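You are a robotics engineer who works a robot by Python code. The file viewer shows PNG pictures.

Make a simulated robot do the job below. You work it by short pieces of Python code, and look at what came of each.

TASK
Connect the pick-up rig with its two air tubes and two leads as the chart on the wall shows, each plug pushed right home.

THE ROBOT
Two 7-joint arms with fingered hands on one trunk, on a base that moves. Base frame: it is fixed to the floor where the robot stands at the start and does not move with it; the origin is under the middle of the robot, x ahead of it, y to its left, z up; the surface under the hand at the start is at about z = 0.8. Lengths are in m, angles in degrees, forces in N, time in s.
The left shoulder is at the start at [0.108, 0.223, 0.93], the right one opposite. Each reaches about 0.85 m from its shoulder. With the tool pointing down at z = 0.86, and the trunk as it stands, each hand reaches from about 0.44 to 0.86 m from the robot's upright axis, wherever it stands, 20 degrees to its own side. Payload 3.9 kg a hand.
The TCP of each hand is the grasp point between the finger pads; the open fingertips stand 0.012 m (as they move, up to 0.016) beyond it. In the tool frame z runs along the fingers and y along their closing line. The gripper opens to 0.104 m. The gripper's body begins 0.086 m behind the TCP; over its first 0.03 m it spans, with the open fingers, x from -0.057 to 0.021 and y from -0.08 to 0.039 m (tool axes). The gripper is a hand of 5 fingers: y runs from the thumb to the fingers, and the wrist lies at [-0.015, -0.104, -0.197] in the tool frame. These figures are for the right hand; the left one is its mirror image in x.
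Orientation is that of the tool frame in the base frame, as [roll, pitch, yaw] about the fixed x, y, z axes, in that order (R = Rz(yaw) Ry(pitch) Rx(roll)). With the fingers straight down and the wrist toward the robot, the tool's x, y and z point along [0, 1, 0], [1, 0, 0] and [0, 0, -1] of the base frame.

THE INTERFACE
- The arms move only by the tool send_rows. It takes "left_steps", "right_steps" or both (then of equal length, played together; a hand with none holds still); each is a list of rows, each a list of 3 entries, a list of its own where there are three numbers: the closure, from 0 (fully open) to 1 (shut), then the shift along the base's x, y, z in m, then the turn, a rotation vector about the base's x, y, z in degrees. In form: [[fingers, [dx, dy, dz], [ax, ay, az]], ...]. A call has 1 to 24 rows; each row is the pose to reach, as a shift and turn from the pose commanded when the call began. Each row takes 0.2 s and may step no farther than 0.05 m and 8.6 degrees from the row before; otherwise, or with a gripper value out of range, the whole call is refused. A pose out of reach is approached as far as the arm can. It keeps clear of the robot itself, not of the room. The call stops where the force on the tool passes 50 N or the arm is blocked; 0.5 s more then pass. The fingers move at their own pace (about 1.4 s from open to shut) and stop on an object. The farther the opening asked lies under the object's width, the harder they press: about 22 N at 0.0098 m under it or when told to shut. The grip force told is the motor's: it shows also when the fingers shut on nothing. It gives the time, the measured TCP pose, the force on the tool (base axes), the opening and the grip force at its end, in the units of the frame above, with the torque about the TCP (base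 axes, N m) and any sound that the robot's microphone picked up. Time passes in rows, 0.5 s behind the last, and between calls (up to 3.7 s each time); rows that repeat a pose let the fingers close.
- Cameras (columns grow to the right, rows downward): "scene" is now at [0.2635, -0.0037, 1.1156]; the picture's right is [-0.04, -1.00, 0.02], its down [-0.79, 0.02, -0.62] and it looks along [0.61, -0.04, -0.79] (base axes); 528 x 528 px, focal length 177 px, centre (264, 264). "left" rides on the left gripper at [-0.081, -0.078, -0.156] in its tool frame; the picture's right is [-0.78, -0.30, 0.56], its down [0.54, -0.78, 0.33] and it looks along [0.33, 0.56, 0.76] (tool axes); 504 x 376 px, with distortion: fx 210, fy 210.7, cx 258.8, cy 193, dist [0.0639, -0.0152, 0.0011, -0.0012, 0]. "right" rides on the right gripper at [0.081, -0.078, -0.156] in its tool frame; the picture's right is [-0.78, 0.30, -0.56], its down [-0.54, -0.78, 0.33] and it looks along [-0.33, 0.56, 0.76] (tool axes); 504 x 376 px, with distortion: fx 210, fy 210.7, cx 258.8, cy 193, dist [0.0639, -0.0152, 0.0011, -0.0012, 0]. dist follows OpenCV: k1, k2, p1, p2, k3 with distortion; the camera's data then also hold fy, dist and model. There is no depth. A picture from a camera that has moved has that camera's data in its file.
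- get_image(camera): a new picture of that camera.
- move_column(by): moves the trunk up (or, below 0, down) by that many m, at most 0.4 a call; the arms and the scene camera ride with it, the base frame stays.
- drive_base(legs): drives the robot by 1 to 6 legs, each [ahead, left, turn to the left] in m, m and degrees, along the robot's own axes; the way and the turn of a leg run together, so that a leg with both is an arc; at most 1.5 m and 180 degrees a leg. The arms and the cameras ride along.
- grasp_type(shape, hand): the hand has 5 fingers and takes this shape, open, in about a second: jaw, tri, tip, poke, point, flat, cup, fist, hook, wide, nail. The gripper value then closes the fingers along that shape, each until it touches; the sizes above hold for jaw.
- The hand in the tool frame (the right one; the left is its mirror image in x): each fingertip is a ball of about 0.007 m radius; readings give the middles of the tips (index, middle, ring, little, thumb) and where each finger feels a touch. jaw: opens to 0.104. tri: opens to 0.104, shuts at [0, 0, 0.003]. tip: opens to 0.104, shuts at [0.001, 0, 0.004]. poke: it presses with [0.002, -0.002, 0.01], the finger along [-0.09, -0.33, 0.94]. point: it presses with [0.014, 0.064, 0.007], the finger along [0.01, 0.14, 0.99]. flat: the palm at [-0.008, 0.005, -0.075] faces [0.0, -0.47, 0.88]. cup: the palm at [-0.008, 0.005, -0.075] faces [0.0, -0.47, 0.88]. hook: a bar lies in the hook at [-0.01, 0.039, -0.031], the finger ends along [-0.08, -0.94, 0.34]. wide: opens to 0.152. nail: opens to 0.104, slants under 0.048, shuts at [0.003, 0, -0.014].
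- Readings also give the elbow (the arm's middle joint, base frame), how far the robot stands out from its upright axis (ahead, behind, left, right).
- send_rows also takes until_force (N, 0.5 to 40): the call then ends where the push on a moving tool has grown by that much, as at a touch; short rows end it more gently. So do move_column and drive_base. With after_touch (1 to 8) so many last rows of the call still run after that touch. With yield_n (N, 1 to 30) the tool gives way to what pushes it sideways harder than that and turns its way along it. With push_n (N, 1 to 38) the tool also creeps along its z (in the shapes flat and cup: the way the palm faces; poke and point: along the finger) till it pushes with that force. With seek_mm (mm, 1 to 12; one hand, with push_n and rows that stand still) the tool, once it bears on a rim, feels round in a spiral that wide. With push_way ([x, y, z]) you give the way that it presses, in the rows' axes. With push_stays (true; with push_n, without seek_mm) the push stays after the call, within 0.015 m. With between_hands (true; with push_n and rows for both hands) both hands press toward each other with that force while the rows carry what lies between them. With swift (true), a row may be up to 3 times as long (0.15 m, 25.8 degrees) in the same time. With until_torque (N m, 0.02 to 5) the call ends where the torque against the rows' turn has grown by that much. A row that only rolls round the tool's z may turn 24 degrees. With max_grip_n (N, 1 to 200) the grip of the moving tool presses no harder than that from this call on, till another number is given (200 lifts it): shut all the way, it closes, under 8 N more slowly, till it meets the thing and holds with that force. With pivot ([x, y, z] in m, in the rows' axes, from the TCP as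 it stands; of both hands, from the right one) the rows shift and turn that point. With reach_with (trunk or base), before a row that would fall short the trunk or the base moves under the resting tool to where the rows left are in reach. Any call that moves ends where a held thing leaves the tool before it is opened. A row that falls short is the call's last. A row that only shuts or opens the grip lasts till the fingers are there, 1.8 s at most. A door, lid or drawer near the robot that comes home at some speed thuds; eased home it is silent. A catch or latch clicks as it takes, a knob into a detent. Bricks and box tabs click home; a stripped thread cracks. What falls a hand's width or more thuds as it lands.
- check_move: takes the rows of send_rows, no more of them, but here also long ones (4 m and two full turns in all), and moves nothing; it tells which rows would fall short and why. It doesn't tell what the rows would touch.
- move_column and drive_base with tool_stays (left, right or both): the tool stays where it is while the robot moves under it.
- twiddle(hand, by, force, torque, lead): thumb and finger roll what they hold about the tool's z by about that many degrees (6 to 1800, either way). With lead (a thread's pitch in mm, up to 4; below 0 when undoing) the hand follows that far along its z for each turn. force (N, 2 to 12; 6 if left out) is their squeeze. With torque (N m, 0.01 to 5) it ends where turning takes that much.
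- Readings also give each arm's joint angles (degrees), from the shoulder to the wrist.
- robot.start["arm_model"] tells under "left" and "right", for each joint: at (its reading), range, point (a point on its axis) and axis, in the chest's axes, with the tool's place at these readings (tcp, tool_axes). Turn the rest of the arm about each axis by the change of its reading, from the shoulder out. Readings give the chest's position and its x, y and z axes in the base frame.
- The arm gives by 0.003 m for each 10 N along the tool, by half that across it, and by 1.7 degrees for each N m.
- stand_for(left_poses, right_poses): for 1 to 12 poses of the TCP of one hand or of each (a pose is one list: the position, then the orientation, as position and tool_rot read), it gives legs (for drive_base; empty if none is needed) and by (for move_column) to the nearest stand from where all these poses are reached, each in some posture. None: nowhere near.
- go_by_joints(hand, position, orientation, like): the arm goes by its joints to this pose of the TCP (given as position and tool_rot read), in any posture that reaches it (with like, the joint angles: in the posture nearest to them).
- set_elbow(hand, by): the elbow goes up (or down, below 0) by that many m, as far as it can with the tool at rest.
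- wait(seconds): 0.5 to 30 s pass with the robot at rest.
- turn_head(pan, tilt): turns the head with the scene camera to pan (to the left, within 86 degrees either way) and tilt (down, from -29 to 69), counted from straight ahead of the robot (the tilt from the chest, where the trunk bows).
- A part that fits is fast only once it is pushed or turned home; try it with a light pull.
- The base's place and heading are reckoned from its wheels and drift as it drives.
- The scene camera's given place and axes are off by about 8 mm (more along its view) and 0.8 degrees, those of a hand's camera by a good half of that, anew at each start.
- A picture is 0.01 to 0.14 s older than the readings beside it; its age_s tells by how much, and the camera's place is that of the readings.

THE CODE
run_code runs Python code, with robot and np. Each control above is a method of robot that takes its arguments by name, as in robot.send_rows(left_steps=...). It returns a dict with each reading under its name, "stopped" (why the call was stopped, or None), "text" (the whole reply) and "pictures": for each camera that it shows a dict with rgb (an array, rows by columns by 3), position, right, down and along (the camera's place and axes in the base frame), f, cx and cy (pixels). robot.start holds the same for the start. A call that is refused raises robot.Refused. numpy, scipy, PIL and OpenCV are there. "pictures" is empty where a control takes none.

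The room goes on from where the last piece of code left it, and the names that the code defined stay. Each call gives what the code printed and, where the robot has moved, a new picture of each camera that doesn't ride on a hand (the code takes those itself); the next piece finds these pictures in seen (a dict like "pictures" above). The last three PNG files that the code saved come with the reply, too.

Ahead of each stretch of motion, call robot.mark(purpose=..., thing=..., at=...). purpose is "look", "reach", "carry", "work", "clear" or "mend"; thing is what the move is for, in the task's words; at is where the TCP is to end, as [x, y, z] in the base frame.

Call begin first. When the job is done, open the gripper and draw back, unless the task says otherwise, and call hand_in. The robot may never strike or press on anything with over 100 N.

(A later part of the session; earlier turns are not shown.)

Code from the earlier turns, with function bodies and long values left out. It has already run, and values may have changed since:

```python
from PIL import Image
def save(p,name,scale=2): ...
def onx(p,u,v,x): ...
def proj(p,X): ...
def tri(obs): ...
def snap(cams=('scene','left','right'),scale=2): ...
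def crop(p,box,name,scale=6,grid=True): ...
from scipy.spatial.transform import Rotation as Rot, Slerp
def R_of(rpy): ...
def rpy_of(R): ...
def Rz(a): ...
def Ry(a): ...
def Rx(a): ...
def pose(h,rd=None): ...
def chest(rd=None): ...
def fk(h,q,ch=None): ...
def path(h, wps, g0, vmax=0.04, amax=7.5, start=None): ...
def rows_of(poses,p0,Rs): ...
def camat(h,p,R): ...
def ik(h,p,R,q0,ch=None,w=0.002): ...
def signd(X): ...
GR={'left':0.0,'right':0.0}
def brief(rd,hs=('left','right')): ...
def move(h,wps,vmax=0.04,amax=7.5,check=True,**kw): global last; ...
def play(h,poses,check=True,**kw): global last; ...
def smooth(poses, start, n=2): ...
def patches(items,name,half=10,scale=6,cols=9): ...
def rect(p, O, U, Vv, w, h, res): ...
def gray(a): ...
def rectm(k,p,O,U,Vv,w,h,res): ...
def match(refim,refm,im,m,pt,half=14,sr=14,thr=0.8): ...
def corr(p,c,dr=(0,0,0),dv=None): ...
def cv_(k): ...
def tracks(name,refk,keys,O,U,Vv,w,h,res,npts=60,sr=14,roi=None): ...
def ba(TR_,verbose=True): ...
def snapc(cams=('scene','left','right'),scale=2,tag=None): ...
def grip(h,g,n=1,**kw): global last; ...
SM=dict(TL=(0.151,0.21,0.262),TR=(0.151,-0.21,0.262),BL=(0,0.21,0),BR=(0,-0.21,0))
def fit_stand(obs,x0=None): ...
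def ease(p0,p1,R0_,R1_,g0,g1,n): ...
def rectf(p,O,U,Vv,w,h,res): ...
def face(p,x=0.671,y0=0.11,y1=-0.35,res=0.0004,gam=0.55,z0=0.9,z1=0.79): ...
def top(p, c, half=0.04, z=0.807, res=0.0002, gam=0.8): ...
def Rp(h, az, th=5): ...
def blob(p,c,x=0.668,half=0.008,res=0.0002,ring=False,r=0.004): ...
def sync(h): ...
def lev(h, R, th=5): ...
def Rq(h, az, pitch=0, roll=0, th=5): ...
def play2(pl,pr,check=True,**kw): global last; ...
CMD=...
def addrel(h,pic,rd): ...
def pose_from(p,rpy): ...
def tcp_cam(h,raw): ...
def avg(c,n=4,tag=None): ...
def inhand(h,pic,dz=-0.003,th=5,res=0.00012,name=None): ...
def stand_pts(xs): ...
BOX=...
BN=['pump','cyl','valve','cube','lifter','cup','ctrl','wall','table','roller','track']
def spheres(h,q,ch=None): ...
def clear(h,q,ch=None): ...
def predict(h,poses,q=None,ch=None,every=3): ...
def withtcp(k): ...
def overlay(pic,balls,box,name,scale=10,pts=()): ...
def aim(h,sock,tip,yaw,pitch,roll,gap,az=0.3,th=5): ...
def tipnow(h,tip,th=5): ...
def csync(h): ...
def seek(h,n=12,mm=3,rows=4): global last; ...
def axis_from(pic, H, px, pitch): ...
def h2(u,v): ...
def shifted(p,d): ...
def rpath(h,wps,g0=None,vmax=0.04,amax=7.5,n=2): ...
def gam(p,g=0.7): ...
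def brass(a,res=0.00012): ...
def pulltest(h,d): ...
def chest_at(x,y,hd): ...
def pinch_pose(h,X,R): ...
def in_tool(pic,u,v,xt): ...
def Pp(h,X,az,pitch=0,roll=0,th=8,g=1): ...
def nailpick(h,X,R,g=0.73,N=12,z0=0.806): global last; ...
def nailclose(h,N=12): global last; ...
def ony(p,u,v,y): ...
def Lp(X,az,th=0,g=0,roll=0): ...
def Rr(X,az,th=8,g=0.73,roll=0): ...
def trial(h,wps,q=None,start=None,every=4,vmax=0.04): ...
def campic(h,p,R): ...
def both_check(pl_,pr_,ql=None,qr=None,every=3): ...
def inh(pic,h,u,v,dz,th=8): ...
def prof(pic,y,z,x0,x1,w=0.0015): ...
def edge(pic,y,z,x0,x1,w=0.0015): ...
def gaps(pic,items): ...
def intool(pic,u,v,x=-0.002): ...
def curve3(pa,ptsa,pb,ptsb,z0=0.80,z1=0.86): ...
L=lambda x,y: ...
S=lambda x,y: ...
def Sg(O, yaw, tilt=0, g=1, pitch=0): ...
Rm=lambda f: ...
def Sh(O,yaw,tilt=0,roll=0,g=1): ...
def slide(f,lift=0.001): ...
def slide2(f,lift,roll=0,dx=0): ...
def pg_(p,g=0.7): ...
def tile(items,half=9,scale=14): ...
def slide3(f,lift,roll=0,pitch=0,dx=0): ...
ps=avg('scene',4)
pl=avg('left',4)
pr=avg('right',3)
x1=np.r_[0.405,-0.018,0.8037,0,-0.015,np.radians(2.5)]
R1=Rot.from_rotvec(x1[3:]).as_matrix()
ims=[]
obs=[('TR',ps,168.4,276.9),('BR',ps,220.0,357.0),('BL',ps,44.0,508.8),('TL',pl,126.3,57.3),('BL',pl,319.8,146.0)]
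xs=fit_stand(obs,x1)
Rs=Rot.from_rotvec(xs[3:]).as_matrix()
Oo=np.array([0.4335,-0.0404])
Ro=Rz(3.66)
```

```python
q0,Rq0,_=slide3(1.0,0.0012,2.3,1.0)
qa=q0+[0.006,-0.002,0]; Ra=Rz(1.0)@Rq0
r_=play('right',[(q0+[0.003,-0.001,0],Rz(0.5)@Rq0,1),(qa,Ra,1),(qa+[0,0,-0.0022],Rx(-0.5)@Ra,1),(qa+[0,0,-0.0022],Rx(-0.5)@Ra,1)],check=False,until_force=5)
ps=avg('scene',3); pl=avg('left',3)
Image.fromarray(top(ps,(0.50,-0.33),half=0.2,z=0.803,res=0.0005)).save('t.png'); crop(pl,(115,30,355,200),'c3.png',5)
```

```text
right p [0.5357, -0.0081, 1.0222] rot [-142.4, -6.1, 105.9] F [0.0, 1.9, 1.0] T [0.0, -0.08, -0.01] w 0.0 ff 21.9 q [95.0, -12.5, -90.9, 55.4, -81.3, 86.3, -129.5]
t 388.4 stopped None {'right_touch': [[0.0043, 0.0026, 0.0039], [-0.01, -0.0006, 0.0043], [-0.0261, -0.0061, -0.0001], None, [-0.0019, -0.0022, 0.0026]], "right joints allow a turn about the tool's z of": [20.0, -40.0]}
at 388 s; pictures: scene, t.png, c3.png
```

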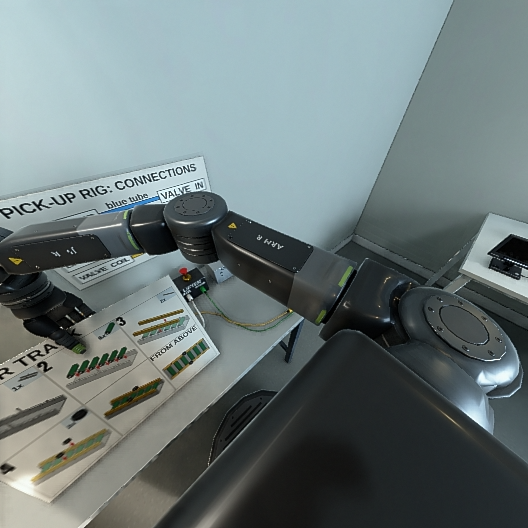

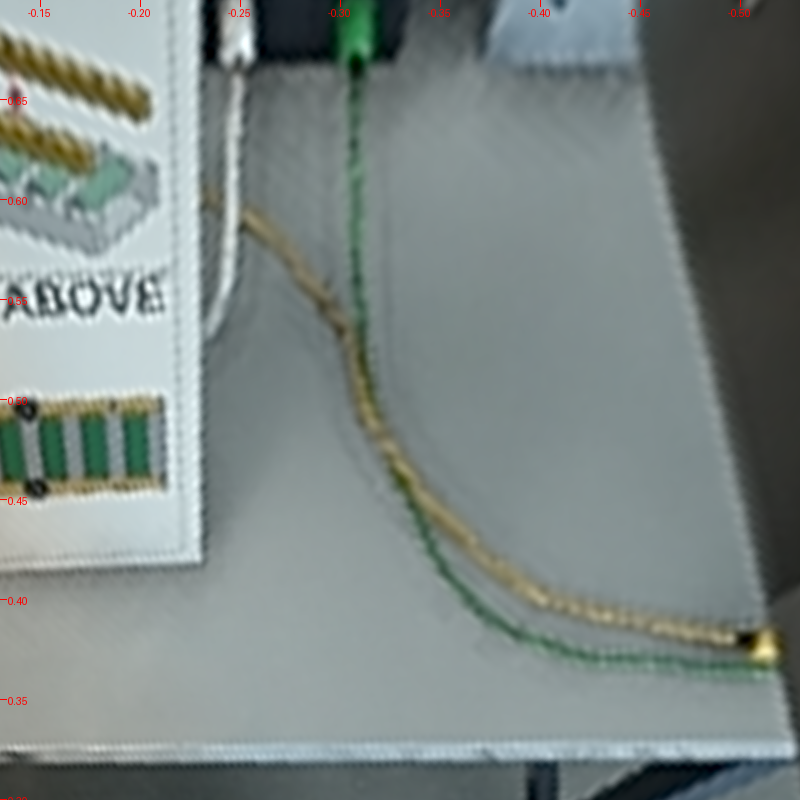

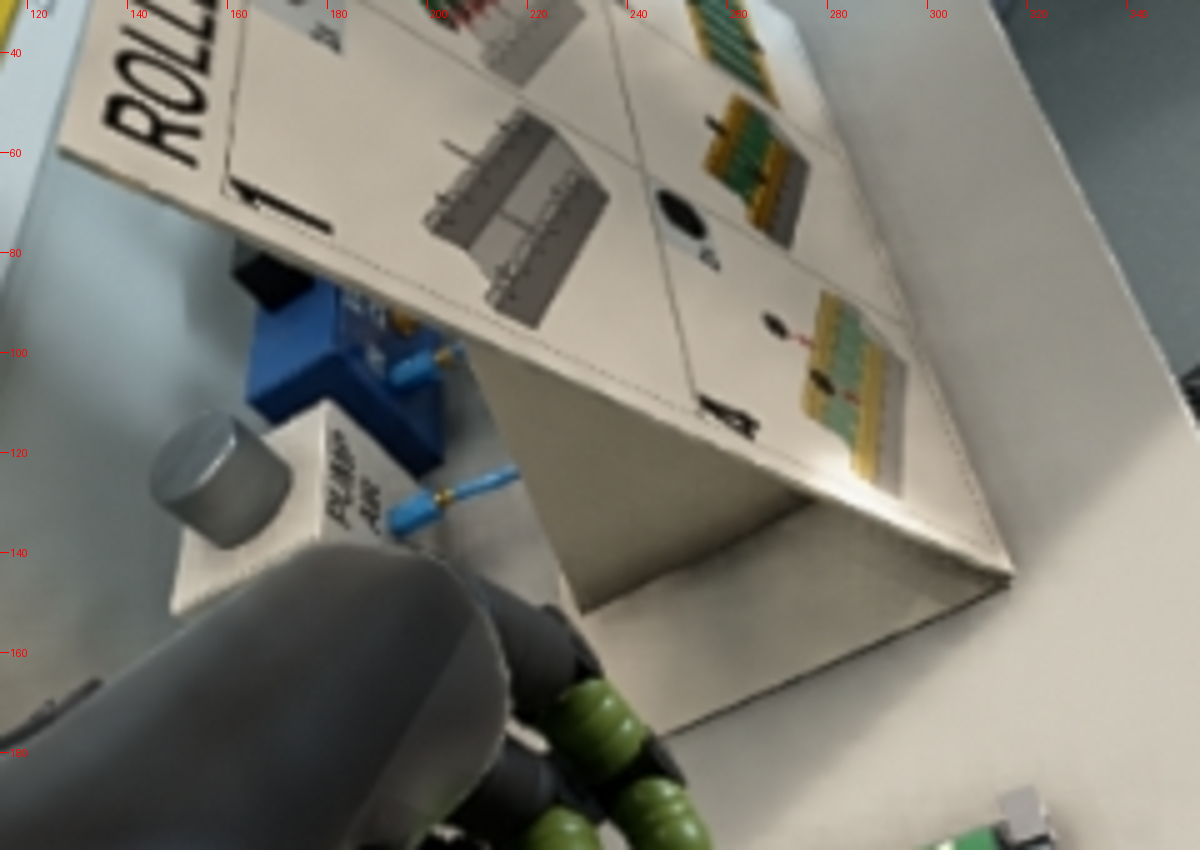

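```python
xs=np.r_[0.4095,-0.016,0.803,0,0,np.radians(2.7)]; SP=stand_pts(xs)
pc,Rc=CMD['right']; print(pc,Rc[:,2])
pa=pc-0.085*Rc[:,2]
a=[(pc,Rc,0.5)]+ease(pc,pa,Rc,Rc,0.5,0.45,4)
q=predict('right',a,every=1)
b=smooth(path('right',[Rr((0.545,-0.17,1.125),70),Rr((0.50,-0.33,1.09),15),Rr((0.43,-0.48,0.99),-45),Rr((0.375,-0.565,0.90),-92)],0.73,vmax=0.04,amax=7.5,start=(pa,Rc)),(pa,Rc),2)
print(len(b)); q=predict('right',b,q,every=2)
```

```text
[ 0.5347 -0.0062  1.0204] [-0.6061 -0.0915 -0.7901]
0 [ 0.535 -0.006  1.02 ] [  95.  -13.  -91.   55.  -81.   86. -130.] 0.0 0.0 elb [ 0.44 -0.3   1.23] {'stand': (0.009, 'hand')}
1 [ 0.544 -0.005  1.032] [  96.  -14.  -90.   51.  -81.   88. -133.] 0.0 0.0 elb [ 0.44 -0.29  1.24] {'stand': (0.019, 'hand')}
2 [ 0.56  -0.002  1.054] [  98.  -18.  -89.   42.  -80.   90. -138.] 0.0 0.0 elb [ 0.43 -0.27  1.25] {'stand': (0.03, 'hand')}
3 [0.577 0.    1.075] [ 100.  -22.  -90.   30.  -78.   92. -145.] 0.0004 0.1 elb [ 0.42 -0.25  1.26] {}
4 [0.586 0.002 1.088] [ 101.  -22.  -90.   28.  -76.   92. -146.] 0.0043 1.4 elb [ 0.42 -0.25  1.27] {}
31
0 [ 0.581 -0.02   1.092] [ 103.  -14.  -91.   46.  -78.   89. -133.] 0.0 0.0 elb [ 0.43 -0.3   1.28] {}
2 [ 0.571 -0.063  1.102] [ 108.    0.  -93.   73.  -84.   83. -110.] 0.0 0.0 elb [ 0.44 -0.37  1.31] {}
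4 [ 0.56  -0.106  1.111] [112.   9. -95.  91. -92.  82. -91.] 0.0 0.0 elb [ 0.43 -0.42  1.33] {}
6 [ 0.55  -0.148  1.12 ] [116.  15. -98. 105. -99.  85. -73.] 0.0 0.0 elb [ 0.41 -0.46  1.35] {}
8 [ 0.539 -0.19   1.12 ] [ 119.   19. -100.  114. -102.   91.  -58.] 0.0 0.0 elb [ 0.4  -0.48  1.36] {}
10 [ 0.528 -0.23   1.112] [ 120.   21. -102.  117.  -98.   97.  -46.] 0.0 0.0 elb [ 0.4  -0.49  1.36] {}
12 [ 0.517 -0.27   1.103] [ 120.   23. -104.  119.  -94.  102.  -34.] 0.0 0.0 elb [ 0.39 -0.5   1.36] {}
14 [ 0.505 -0.31   1.094] [ 120.   27. -106.  120.  -90.  106.  -23.] 0.0 0.0 elb [ 0.39 -0.52  1.35] {}
16 [ 0.491 -0.349  1.077] [ 119.   30. -109.  121.  -86.  109.  -12.] 0.0 0.0 elb [ 0.38 -0.54  1.35] {}
18 [ 0.474 -0.386  1.052] [ 117.   34. -113.  122.  -83.  110.    0.] 0.0 0.0 elb [ 0.38 -0.56  1.33] {}
20 [ 0.456 -0.424  1.028] [ 115.   39. -116.  122.  -81.  109.   11.] 0.0 0.0 elb [ 0.37 -0.59  1.31] {}
22 [ 0.439 -0.461  1.002] [ 113.   45. -120.  121.  -79.  108.   19.] 0.0 0.0 elb [ 0.35 -0.61  1.29] {}
24 [ 0.422 -0.492  0.977] [ 110.   51. -123.  119.  -78.  106.   27.] 0.0 0.0 elb [ 0.33 -0.64  1.28] {}
26 [ 0.406 -0.516  0.951] [ 108.   56. -125.  116.  -77.  103.   33.] 0.0 0.0 elb [ 0.31 -0.65  1.26] {}
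28 [ 0.391 -0.541  0.926] [ 106.   61. -127.  113.  -76.  100.   37.] 0.0 0.0 elb [ 0.29 -0.67  1.25] {}
30 [ 0.375 -0.565  0.9  ] [ 103.   67. -128.  109.  -75.   96.   41.] 0.0 0.0 elb [ 0.26 -0.68  1.23] {}
at 388 s; pictures: none, as the robot has not moved
```

```python
pa=pc+0.088*np.array([0.5,0.02,0.866])+[0,-0.075,0]; Ra=Rz(-9)@Rc
a=[(pc,Rc,0.5)]
for k,(s,t) in enumerate(((0.18,0.05),(0.45,0.2),(0.72,0.45),(0.92,0.75),(1,1))):
    a.append((pc+s*0.088*np.array([0.5,0.02,0.866])+[0,-0.075*t,0],Rz(-9*t*t)@Rc,0.5))
q=predict('right',a,every=1)
robot.mark(purpose='clear',thing='card stand',at=list(map(float,pa)))
r_=play('right',a)
ps=avg('scene',3); pl=avg('left',3); save(pl,'l.png',2)
```

```text
0 [ 0.535 -0.006  1.02 ] [  95.  -13.  -91.   55.  -81.   86. -130.] 0.0 0.0 elb [ 0.44 -0.3   1.23] {'stand': (0.009, 'hand')}
1 [ 0.543 -0.01   1.034] [  96.  -13.  -90.   52.  -81.   88. -132.] 0.0 0.0 elb [ 0.44 -0.3   1.24] {'stand': (0.016, 'hand')}
2 [ 0.554 -0.02   1.055] [  98.  -12.  -89.   50.  -80.   90. -134.] 0.0 0.0 elb [ 0.44 -0.3   1.25] {'stand': (0.023, 'hand')}
3 [ 0.566 -0.039  1.075] [ 100.  -10.  -88.   50.  -79.   92. -135.] 0.0 0.0 elb [ 0.44 -0.32  1.26] {'stand': (0.039, 'hand')}
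4 [ 0.575 -0.061  1.091] [ 101.   -7.  -88.   52.  -78.   93. -133.] 0.0 0.0 elb [ 0.44 -0.34  1.27] {}
5 [ 0.579 -0.079  1.097] [ 101.   -3.  -88.   56.  -78.   93. -129.] 0.0 0.0 elb [ 0.45 -0.36  1.27] {}
right p [0.578, -0.0797, 1.0966] rot [-142.8, -6.2, 97.4] F [-0.2, 0.4, 0.1] T [0.0, 0.03, -0.02] w 0.051 ff 0.0 q [101.5, -2.5, -87.3, 57.2, -78.2, 92.7, -127.8]
t 391.6 stopped None {"right joints allow a turn about the tool's z of": [40.0, -40.0]}
at 392 s; pictures: scene, l.png
```

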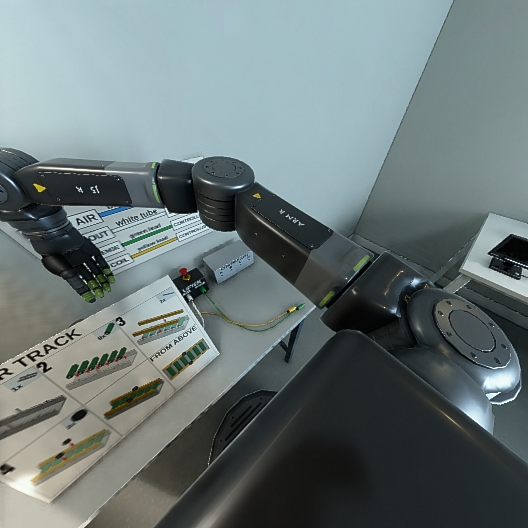

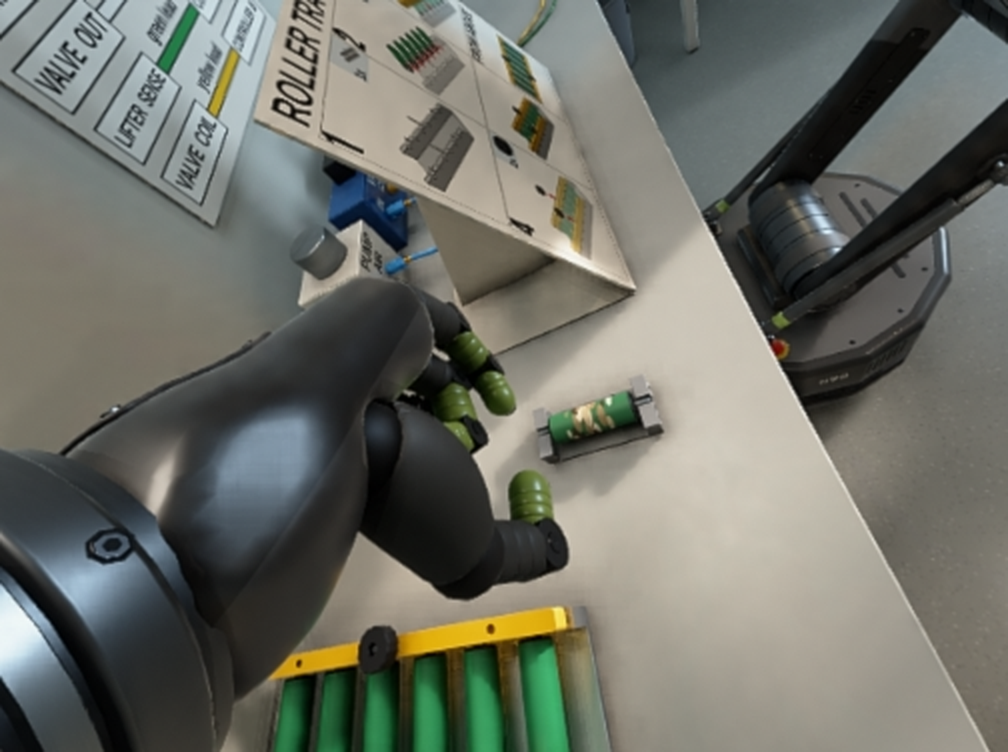

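```python
ps=avg('scene',6); pr=avg('right',3)
Rs=Rot.from_rotvec(xs[3:]).as_matrix(); ims=[]
for n,pc_ in (('TR',ps),('BR',ps),('BL',ps),('TL',pl),('BL',pl)):
    u,v=proj(pc_,xs[:3]+Rs@SM[n])[0]; print(n,u,v)
    b=(int(u)-12,int(v)-12,int(u)+12,int(v)+12)
    crop(pc_,b,'/tmp/tmp.png',14); ims.append(np.array(Image.open('/tmp/tmp.png')))
Image.fromarray(np.hstack(ims)).save('c.png')
Image.fromarray(np.hstack([top(ps,(0.50,-0.44),half=0.2,z=0.803,res=0.0005),top(ps,(0.38,-0.545),half=0.059,z=0.807,res=0.059/400)])).save('t.png'); save(pr,'r.png',2)
```

```text
TR 165.60528971504382 275.01427626765695
BR 218.31105373065998 354.1735536061515
BL 46.42447579985313 504.93228103782076
TL 124.60947110357179 61.073152350715645
BL 318.08878140802994 147.0429094676586
Traceback (most recent call last):
  File "code184", line 8, in <module>
    Image.fromarray(np.hstack([top(ps,(0.50,-0.44),half=0.2,z=0.803,res=0.0005),top(ps,(0.38,-0.545),half=0.059,z=0.807,res=0.059/400)])).save('t.png'); save(pr,'r.png',2)
                    ~~~~~~~~~^^^^^^^^^^^^^^^^^^^^^^^^^^^^^^^^^^^^^^^^^^^^^^^^^^^^^^^^^^^^^^^^^^^^^^^^^^^^^^^^^^^^^^^^^^^^^^^^^^^^^^^^^^^
ValueError: all the input array dimensions except for the concatenation axis must match exactly, but along dimension 0, the array at index 0 has size 800 and the array at index 1 has size 801
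at 392 s; pictures: tmp.png, c.png
```

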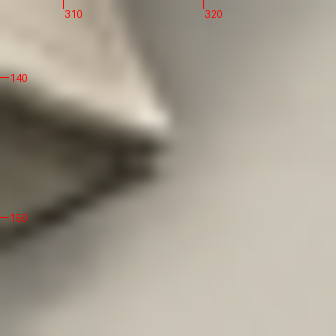

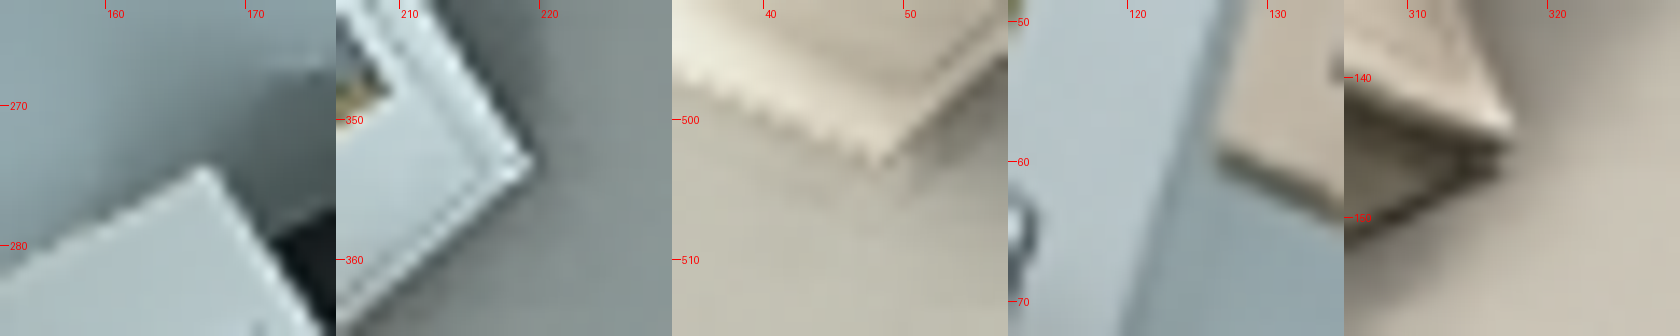

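```python
obs=[('TR',ps,167.4,273.9),('BR',ps,219.7,353.2),('BL',ps,48.6,503.0),('TL',pl,126.0,58.7),('BL',pl,318.0,144.0)]
xs=fit_stand(obs,xs); Rs=Rot.from_rotvec(xs[3:]).as_matrix(); SP=stand_pts(xs)
for nm,c in (('front edge',[0,0,0]),('plate mid',[0.095,0,0]),('back',[0.19,0,0])):
    a=(xs[:3]+Rz(rpy_of(Rs)[2])@c)[:2]; b=Oo+(Ro@c)[:2]; print(nm,a-b,np.linalg.norm(a-b))
Image.fromarray(np.hstack([top(ps,(0.50,-0.44),half=0.2,z=0.803,res=0.0005)[:780],top(ps,(0.38,-0.545),half=0.059,z=0.807,res=0.00015)[:780]])).save('t.png'); save(pr,'r.png',2)
```

```text
O [ 0.4085 -0.021   0.8034] rpy [0.0932 0.3708 2.8816] res [ 0.   0.1  0.  -0.   0.7  0.4 -0.4 -0.   0.2  0.4]
  TL [0.5505 0.196  1.0648]
  TR [ 0.5716 -0.2235  1.0641]
  BL [0.398  0.1887 0.8037]
  BR [ 0.4191 -0.2307  0.8031]
  KL [0.5877 0.1983 0.8025]
  KR [ 0.6089 -0.2212  0.8018]
front edge [-0.025   0.0194] 0.03161366729174816
plate mid [-0.0249  0.0181] 0.03077977694733443
back [-0.0248  0.0168] 0.029978278247473907
at 392 s; pictures: t.png, r.png
```

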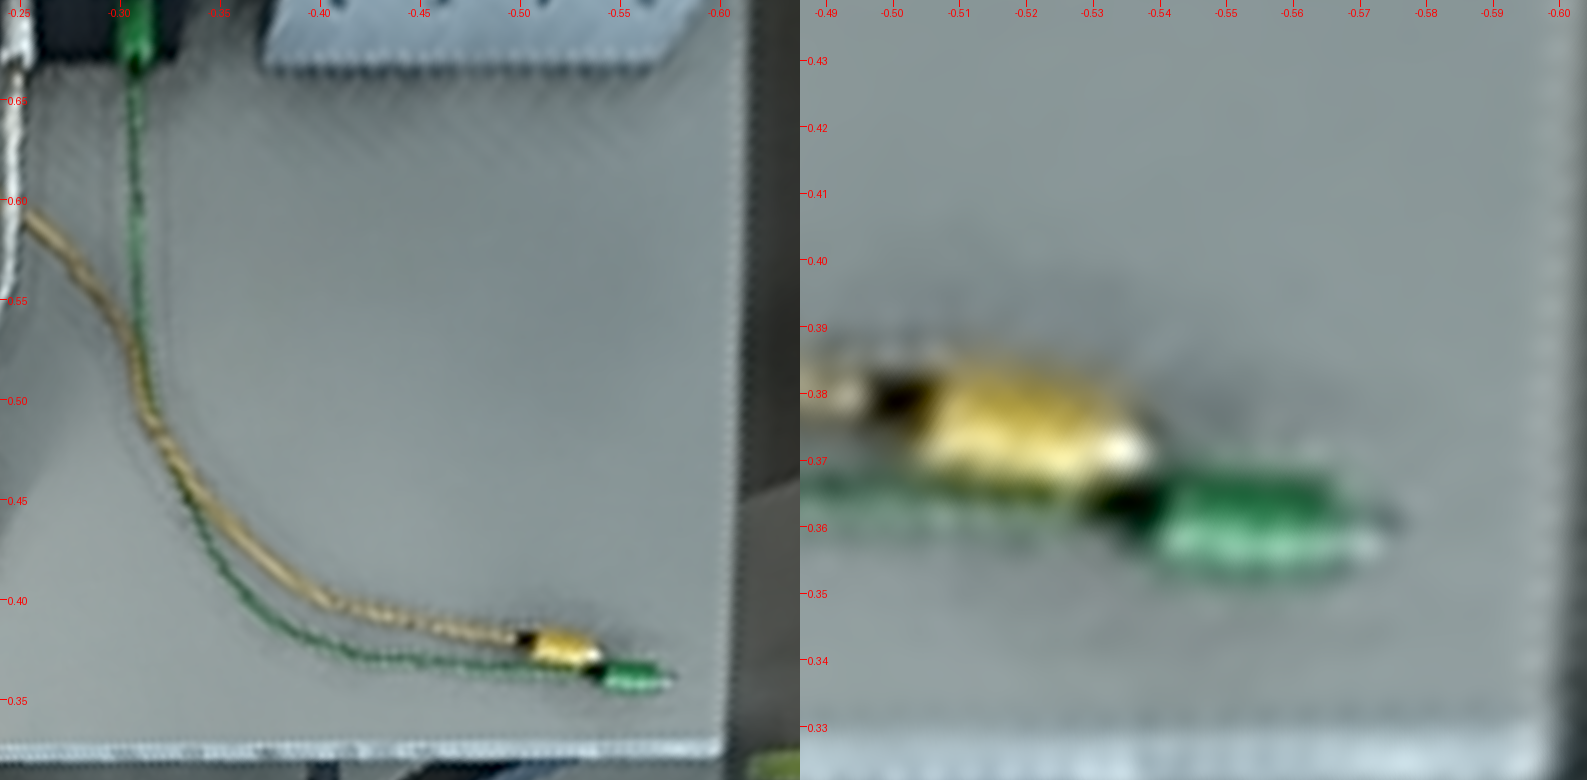

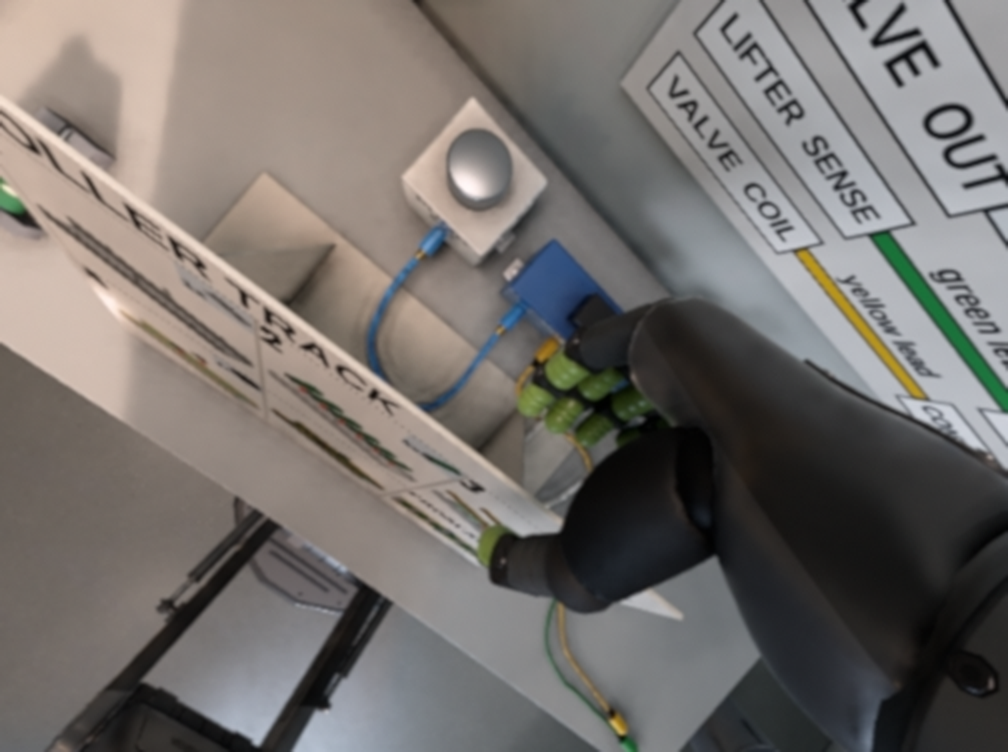

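```python
pa,Ra=CMD['right']
Xg=np.array([0.361,-0.556,0.8075]); hov=Pp('right',Xg+[0,0,0.055],-96,g=0.73)
b=smooth(path('right',[Rr((0.555,-0.20,1.12),66,g=0.2),Rr((0.50,-0.34,1.08),15,g=0.45),Rr((0.42,-0.49,0.97),-48),hov],0.0,vmax=0.045,amax=8.3,start=(pa,Ra)),(pa,Ra),2)
print(len(b)); q=predict('right',b,every=3)
robot.mark(purpose='reach',thing='green lead, free plug',at=list(map(float,pinch_pose('right',Xg,hov[1]))))
last=robot.grasp_type(shape='nail',hand='right'); GR['right']=0
r_=play('right',b)
pr=avg('right',4); save(pr,'r.png',2)
Image.fromarray(top(pr,(0.37,-0.545),half=0.05,z=0.8075,res=0.00012)).save('t.png')
```

```text
28
0 [ 0.575 -0.097  1.1  ] [ 103.    3.  -88.   68.  -82.   90. -118.] 0.0 0.0 elb [ 0.45 -0.39  1.28] {}
3 [ 0.565 -0.148  1.11 ] [109.  15. -92.  94. -94.  87. -91.] 0.0 0.0 elb [ 0.43 -0.46  1.31] {}
6 [ 0.553 -0.201  1.117] [ 113.   22.  -96.  113. -106.   93.  -64.] 0.0 0.0 elb [ 0.41 -0.5   1.33] {}
9 [ 0.531 -0.26   1.103] [ 114.   25.  -98.  118. -102.  103.  -44.] 0.0 0.0 elb [ 0.4  -0.51  1.33] {}
12 [ 0.508 -0.32   1.085] [ 113.   29. -101.  121.  -95.  111.  -25.] 0.0 0.0 elb [ 0.4  -0.54  1.32] {}
15 [ 0.48  -0.378  1.052] [ 111.   35. -105.  123.  -89.  114.   -4.] 0.0 0.0 elb [ 0.39 -0.57  1.3 ] {}
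18 [ 0.45  -0.434  1.011] [ 107.   43. -110.  123.  -85.  114.   13.] 0.0 0.0 elb [ 0.37 -0.6   1.28] {}
21 [ 0.42  -0.487  0.967] [ 102.   52. -114.  120.  -83.  110.   27.] 0.0 0.0 elb [ 0.33 -0.64  1.25] {}
24 [ 0.391 -0.523  0.909] [  95.   60. -117.  115.  -82.  102.   38.] 0.0 0.0 elb [ 0.3  -0.67  1.22] {}
27 [ 0.361 -0.555  0.847] [  88.   66. -120.  107.  -79.   91.   45.] 0.0 0.0 elb [ 0.27 -0.68  1.2 ] {}
right p [0.3628, -0.5556, 0.8492] rot [179.8, -8.4, -96.1] F [0.9, -0.7, 0.3] T [0.0, -0.01, 0.0] w 0.0282 ff 0.2 q [90.9, 65.1, -123.6, 106.5, -78.1, 89.5, 45.6]
t 401.1 stopped None {"right joints allow a turn about the tool's z of": [140.0, -130.0]}
at 401 s; pictures: scene, r.png, t.png
```

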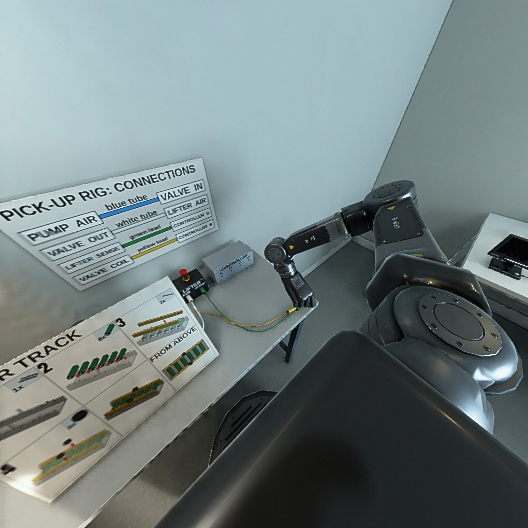

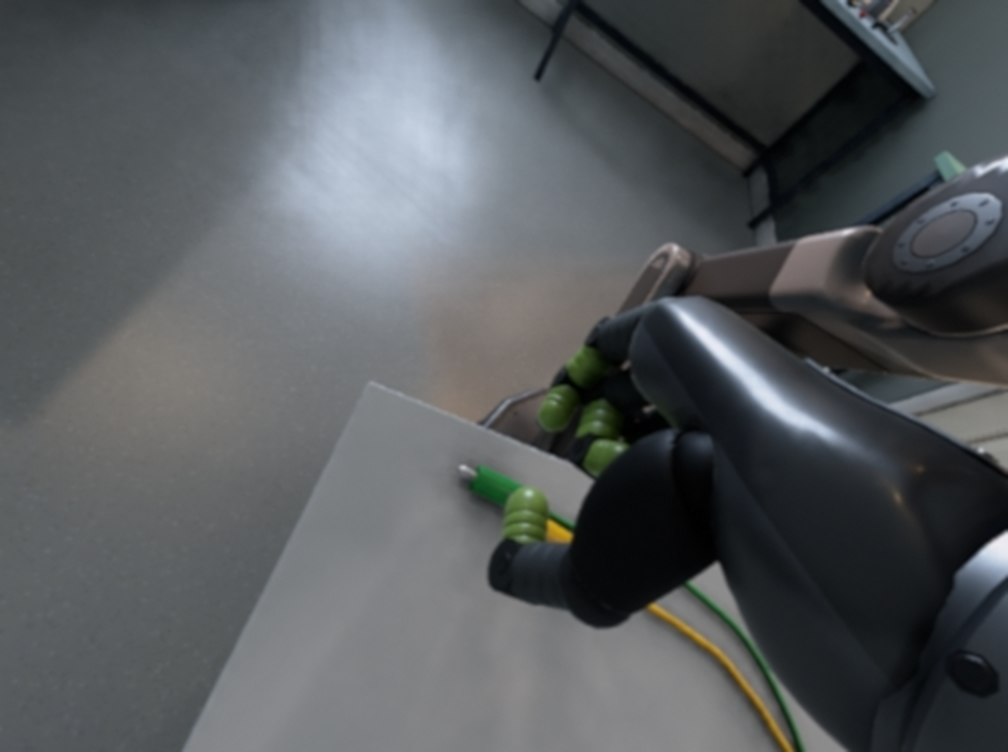

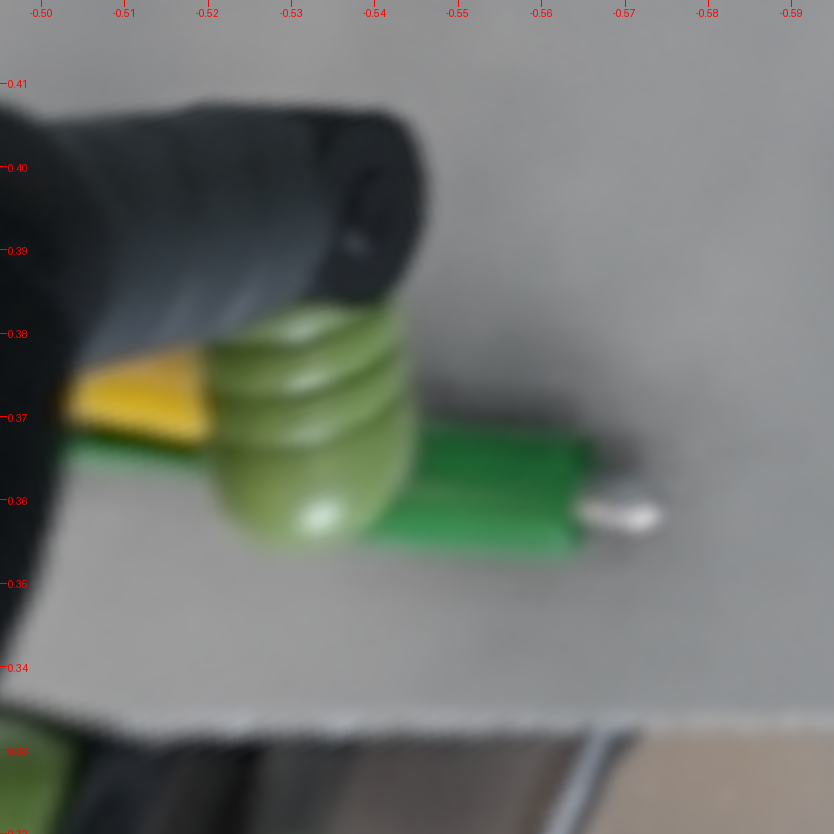

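```python
print(dict(zip(BN,BOX)))
Rg=Rq('right',-95.5,0,0,8); print(lev('right',Rg,8).T@Rg@[0.003,0,-0.0148])
pic=nailpick('right',(0.3612,-0.5508),Rg)
pr=avg('right',3)
Image.fromarray(top(pr,(0.365,-0.55),half=0.04,z=0.8075,res=0.0001)).save('t.png'); print(last['right_fingertips'])
```

```text
{'pump': ((0.667, 0.003, 0.8), (0.75, 0.093, 0.886)), 'cyl': ((0.683, 0.02, 0.8), (0.737, 0.074, 0.917)), 'valve': ((0.668, -0.181, 0.8), (0.73, -0.033, 0.886)), 'cube': ((0.685, -0.122, 0.8), (0.715, -0.092, 0.912)), 'lifter': ((0.669, -0.324, 0.8), (0.74, -0.218, 0.886)), 'cup': ((0.693, -0.286, 0.8), (0.718, -0.261, 0.935)), 'ctrl': ((0.671, -0.568, 0.8), (0.77, -0.366, 0.886)), 'wall': ((0.805, -2, 0), (1, 2, 3)), 'table': ((0.33, -0.63, 0.76), (0.8, 0.87, 0.8006)), 'roller': ((0.42, 0.275, 0.8), (0.52, 0.325, 0.835)), 'track': ((0.5, 0.41, 0.8), (0.77, 0.53, 0.88))}
[0.0009 0.     0.0151]
right p [0.3618, -0.5505, 0.8031] rot [179.9, -8.1, -95.5] F [0.5, -0.8, 0.1] T [-0.02, 0.0, 0.01] w 0.0282 ff 0.0 q [84.4, 61.3, -124.1, 102.3, -80.1, 83.3, 44.4]
t 402.1 stopped None {"right joints allow a turn about the tool's z of": [120.0, -130.0]}
right p [0.363, -0.5516, 0.7935] rot [-180.0, -8.1, -95.5] F [-1.3, -1.0, 1.0] T [0.02, -0.06, 0.01] w 0.0279 ff 0.0 q [82.9, 60.4, -124.0, 100.6, -80.4, 82.2, 43.7]
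t 403.6 stopped stopped in row 4 (right hand): the force on the tool changed by as much as was asked; the commanded pose now lies on the row's line, as far along as the tool got {'right_touch': [None, None, None, None, [-0.0022, -0.0242, -0.0073]], "right joints allow a turn about the tool's z of": [120.0, -130.0], 'stopped in row 4 (right hand)': "the force on the tool changed by as much as was asked; the commanded pose now lies on the row's line, as far along as the tool got"}
[[0.0025, 0.023, -0.0142], [-0.0093, -0.0036, -0.0474], [-0.0247, -0.0073, -0.0558], [-0.0371, -0.0086, -0.0612], [0.0018, -0.0227, -0.0149]]
at 404 s; pictures: scene, t.png
```

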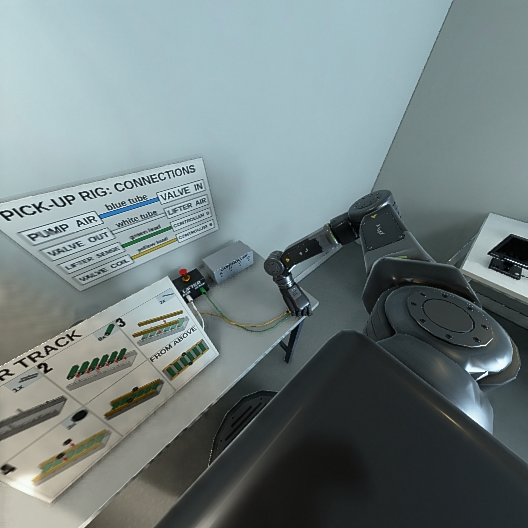

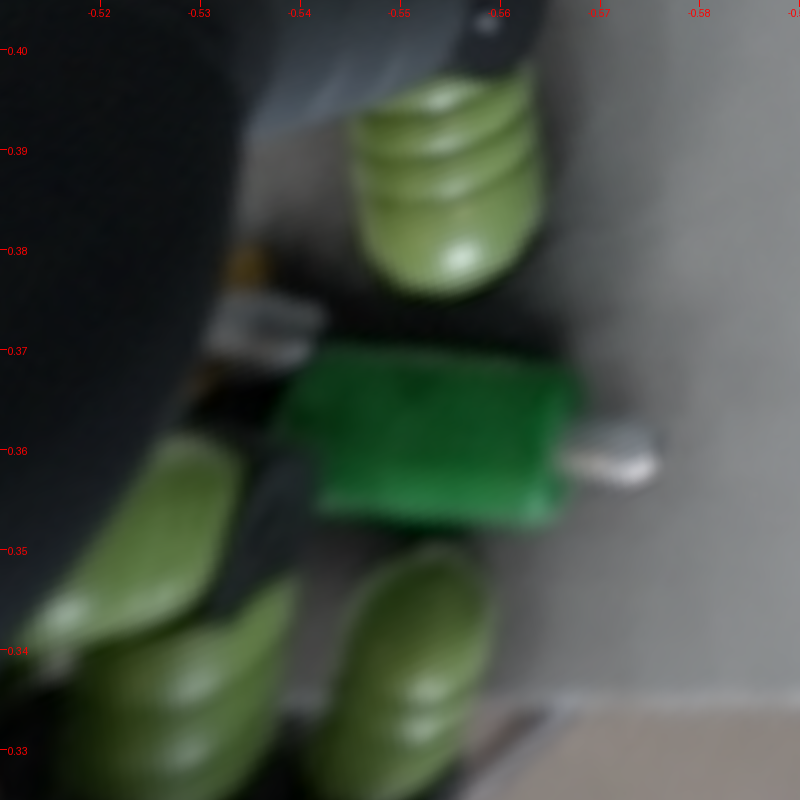

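```python
pic=nailclose('right',12)
im,_=inhand('right',pic,dz=0.0148,th=8,name='t.png')
```

```text
right p [0.3608, -0.552, 0.792] rot [-180.0, -8.1, -95.5] F [-0.5, -0.5, 0.4] T [-0.02, 0.02, 0.03] w 0.0099 ff 12.0 q [82.8, 60.4, -124.0, 100.6, -80.5, 82.1, 43.7]
t 404.9 stopped None {'left_mean force': [-0.18, 0.06, 0.14], 'right_mean force': [-0.58, -0.18, 2.81], 'right_touch': [[0.0023, 0.0064, -0.013], None, None, None, [0.0029, -0.0076, -0.0153]], "right joints allow a turn about the tool's z of": [120.0, -130.0]}
[[0.0031, 0.0105, -0.0142], [-0.0093, -0.0044, -0.0483], [-0.0255, -0.008, -0.0561], [-0.036, -0.0069, -0.0633], [0.0032, -0.0133, -0.0159]]
at 405 s; pictures: scene, t.png
```

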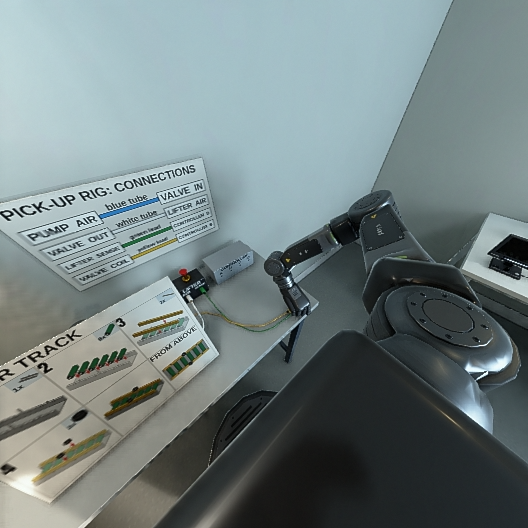

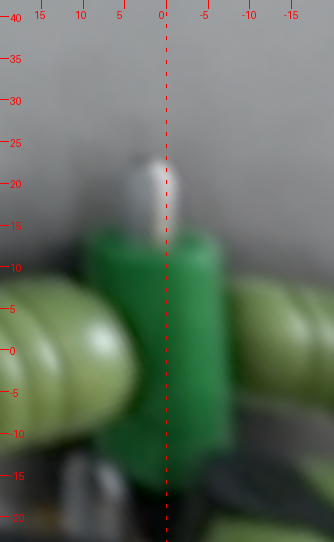

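```python
p0,R0=CMD['right']
lift=[(p0+[0,0,dz],R0,1) for dz in (0.008,0.018,0.034)]
st=(lift[-1][0],R0)
b=smooth(path('right',[Rr((0.385,-0.548,0.885),-75,g=1),Rr((0.475,-0.545,0.885),-25,g=1),Rr((0.555,-0.545,0.832),0,g=1)],1,vmax=0.035,amax=7.5,start=st),st,2)
q=predict('right',lift+b,every=3)
robot.mark(purpose='carry',thing='green lead plug to CONTROLLER D',at=[0.640,-0.545,0.825])
r_=play('right',lift+b)
pr=avg('right',5); ps=avg('scene',3); save(pr,'r.png',2)
Image.fromarray(top(ps,(0.50,-0.44),half=0.2,z=0.803,res=0.0005)).save('t.png'); crop(pr,(150,90,330,260),'c.png',5)
```

```text
0 [ 0.362 -0.554  0.799] [  84.   61. -124.  101.  -80.   83.   43.] 0.0 0.0 elb [ 0.29 -0.67  1.18] {}
3 [ 0.363 -0.553  0.828] [  87.   65. -122.  103.  -76.   85.   48.] 0.0 0.0 elb [ 0.27 -0.68  1.2 ] {}
6 [ 0.366 -0.553  0.836] [  87.   70. -120.  101.  -69.   80.   58.] 0.0 0.0 elb [ 0.25 -0.69  1.2 ] {}
9 [ 0.369 -0.552  0.844] [  88.   76. -119.  101.  -63.   73.   69.] 0.0 0.0 elb [ 0.21 -0.71  1.2 ] {}
12 [ 0.372 -0.551  0.851] [  88.   83. -118.  104.  -60.   64.   82.] 0.0 0.0 elb [ 0.17 -0.71  1.2 ] {}
15 [ 0.375 -0.55   0.859] [  89.   91. -118.  109.  -61.   54.   98.] 0.0 0.0 elb [ 0.13 -0.72  1.21] {}
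18 [ 0.378 -0.55   0.867] [  88.   98. -117.  116.  -68.   42.  118.] 0.0 0.0 elb [ 0.09 -0.72  1.21] {}
21 [ 0.381 -0.549  0.875] [  86.  103. -116.  124.  -88.   30.  151.] 0.0 0.0 elb [ 0.06 -0.71  1.21] {}
24 [ 0.385 -0.548  0.882] [ 147.  142. -146.  132. -121.   71.  168.] 0.0001 0.0 elb [-0.  -0.6  1. ] {}
26 [ 0.399 -0.548  0.885] [ 155.  146. -146.  130. -123.   78.  164.] 0.0025 0.5 elb [ 0.02 -0.58  0.97] {}
27 [ 0.411 -0.547  0.885] [ 159.  146. -146.  126. -118.   81.  155.] 0.0061 1.1 elb [ 0.04 -0.58  0.96] {}
28 [ 0.424 -0.547  0.885] [ 163.  146. -146.  122. -113.   85.  147.] 0.0116 2.1 elb [ 0.05 -0.58  0.96] {}
29 [ 0.436 -0.546  0.885] [ 167.  146. -146.  118. -110.   88.  139.] 0.0185 3.3 elb [ 0.07 -0.58  0.95] {}
30 [ 0.449 -0.546  0.885] [ 169.  146. -146.  115. -107.   91.  131.] 0.0259 5.2 elb [ 0.08 -0.58  0.95] {}
31 [ 0.463 -0.545  0.884] [ 169.  146. -146.  114. -104.   90.  124.] 0.0349 8.3 elb [ 0.08 -0.58  0.95] {}
32 [ 0.478 -0.545  0.88 ] [ 169.  146. -146.  112. -102.   90.  117.] 0.0473 11.7 elb [ 0.08 -0.58  0.95] {}
33 [ 0.495 -0.545  0.871] [ 169.  146. -146.  110. -100.   90.  110.] 0.0628 15.2 elb [ 0.08 -0.58  0.95] {}
34 [ 0.515 -0.545  0.858] [ 169.  146. -146.  108.  -98.   89.  102.] 0.0811 18.9 elb [ 0.08 -0.58  0.95] {}
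35 [ 0.535 -0.545  0.845] [ 169.  146. -146.  105.  -97.   89.   95.] 0.1005 22.5 elb [ 0.08 -0.58  0.95] {}
36 [ 0.555 -0.545  0.832] [ 169.  146. -146.  104.  -97.   89.   88.] 0.1204 26.2 elb [ 0.08 -0.58  0.95] {}
CHECK: right hand would fall short: row 4, 5, 6, 7, 8, 9, 10, 11, 12, 13 (row 4: joint 2, 3 at its end (1 is at the shoulder); short by 0.014 m and 7.0 degrees; another posture of the arm reaches the last pose; with reach_with the robot looks for a place from which the rows are in reach)
right fingertips at the last pose, as now bent (base frame): [[0.551, -0.533, 0.847], [0.564, -0.548, 0.891], [0.58, -0.551, 0.898], [0.592, -0.553, 0.903], [0.551, -0.556, 0.847]]
at 411 s; pictures: scene, r.png, t.png, c.png
```

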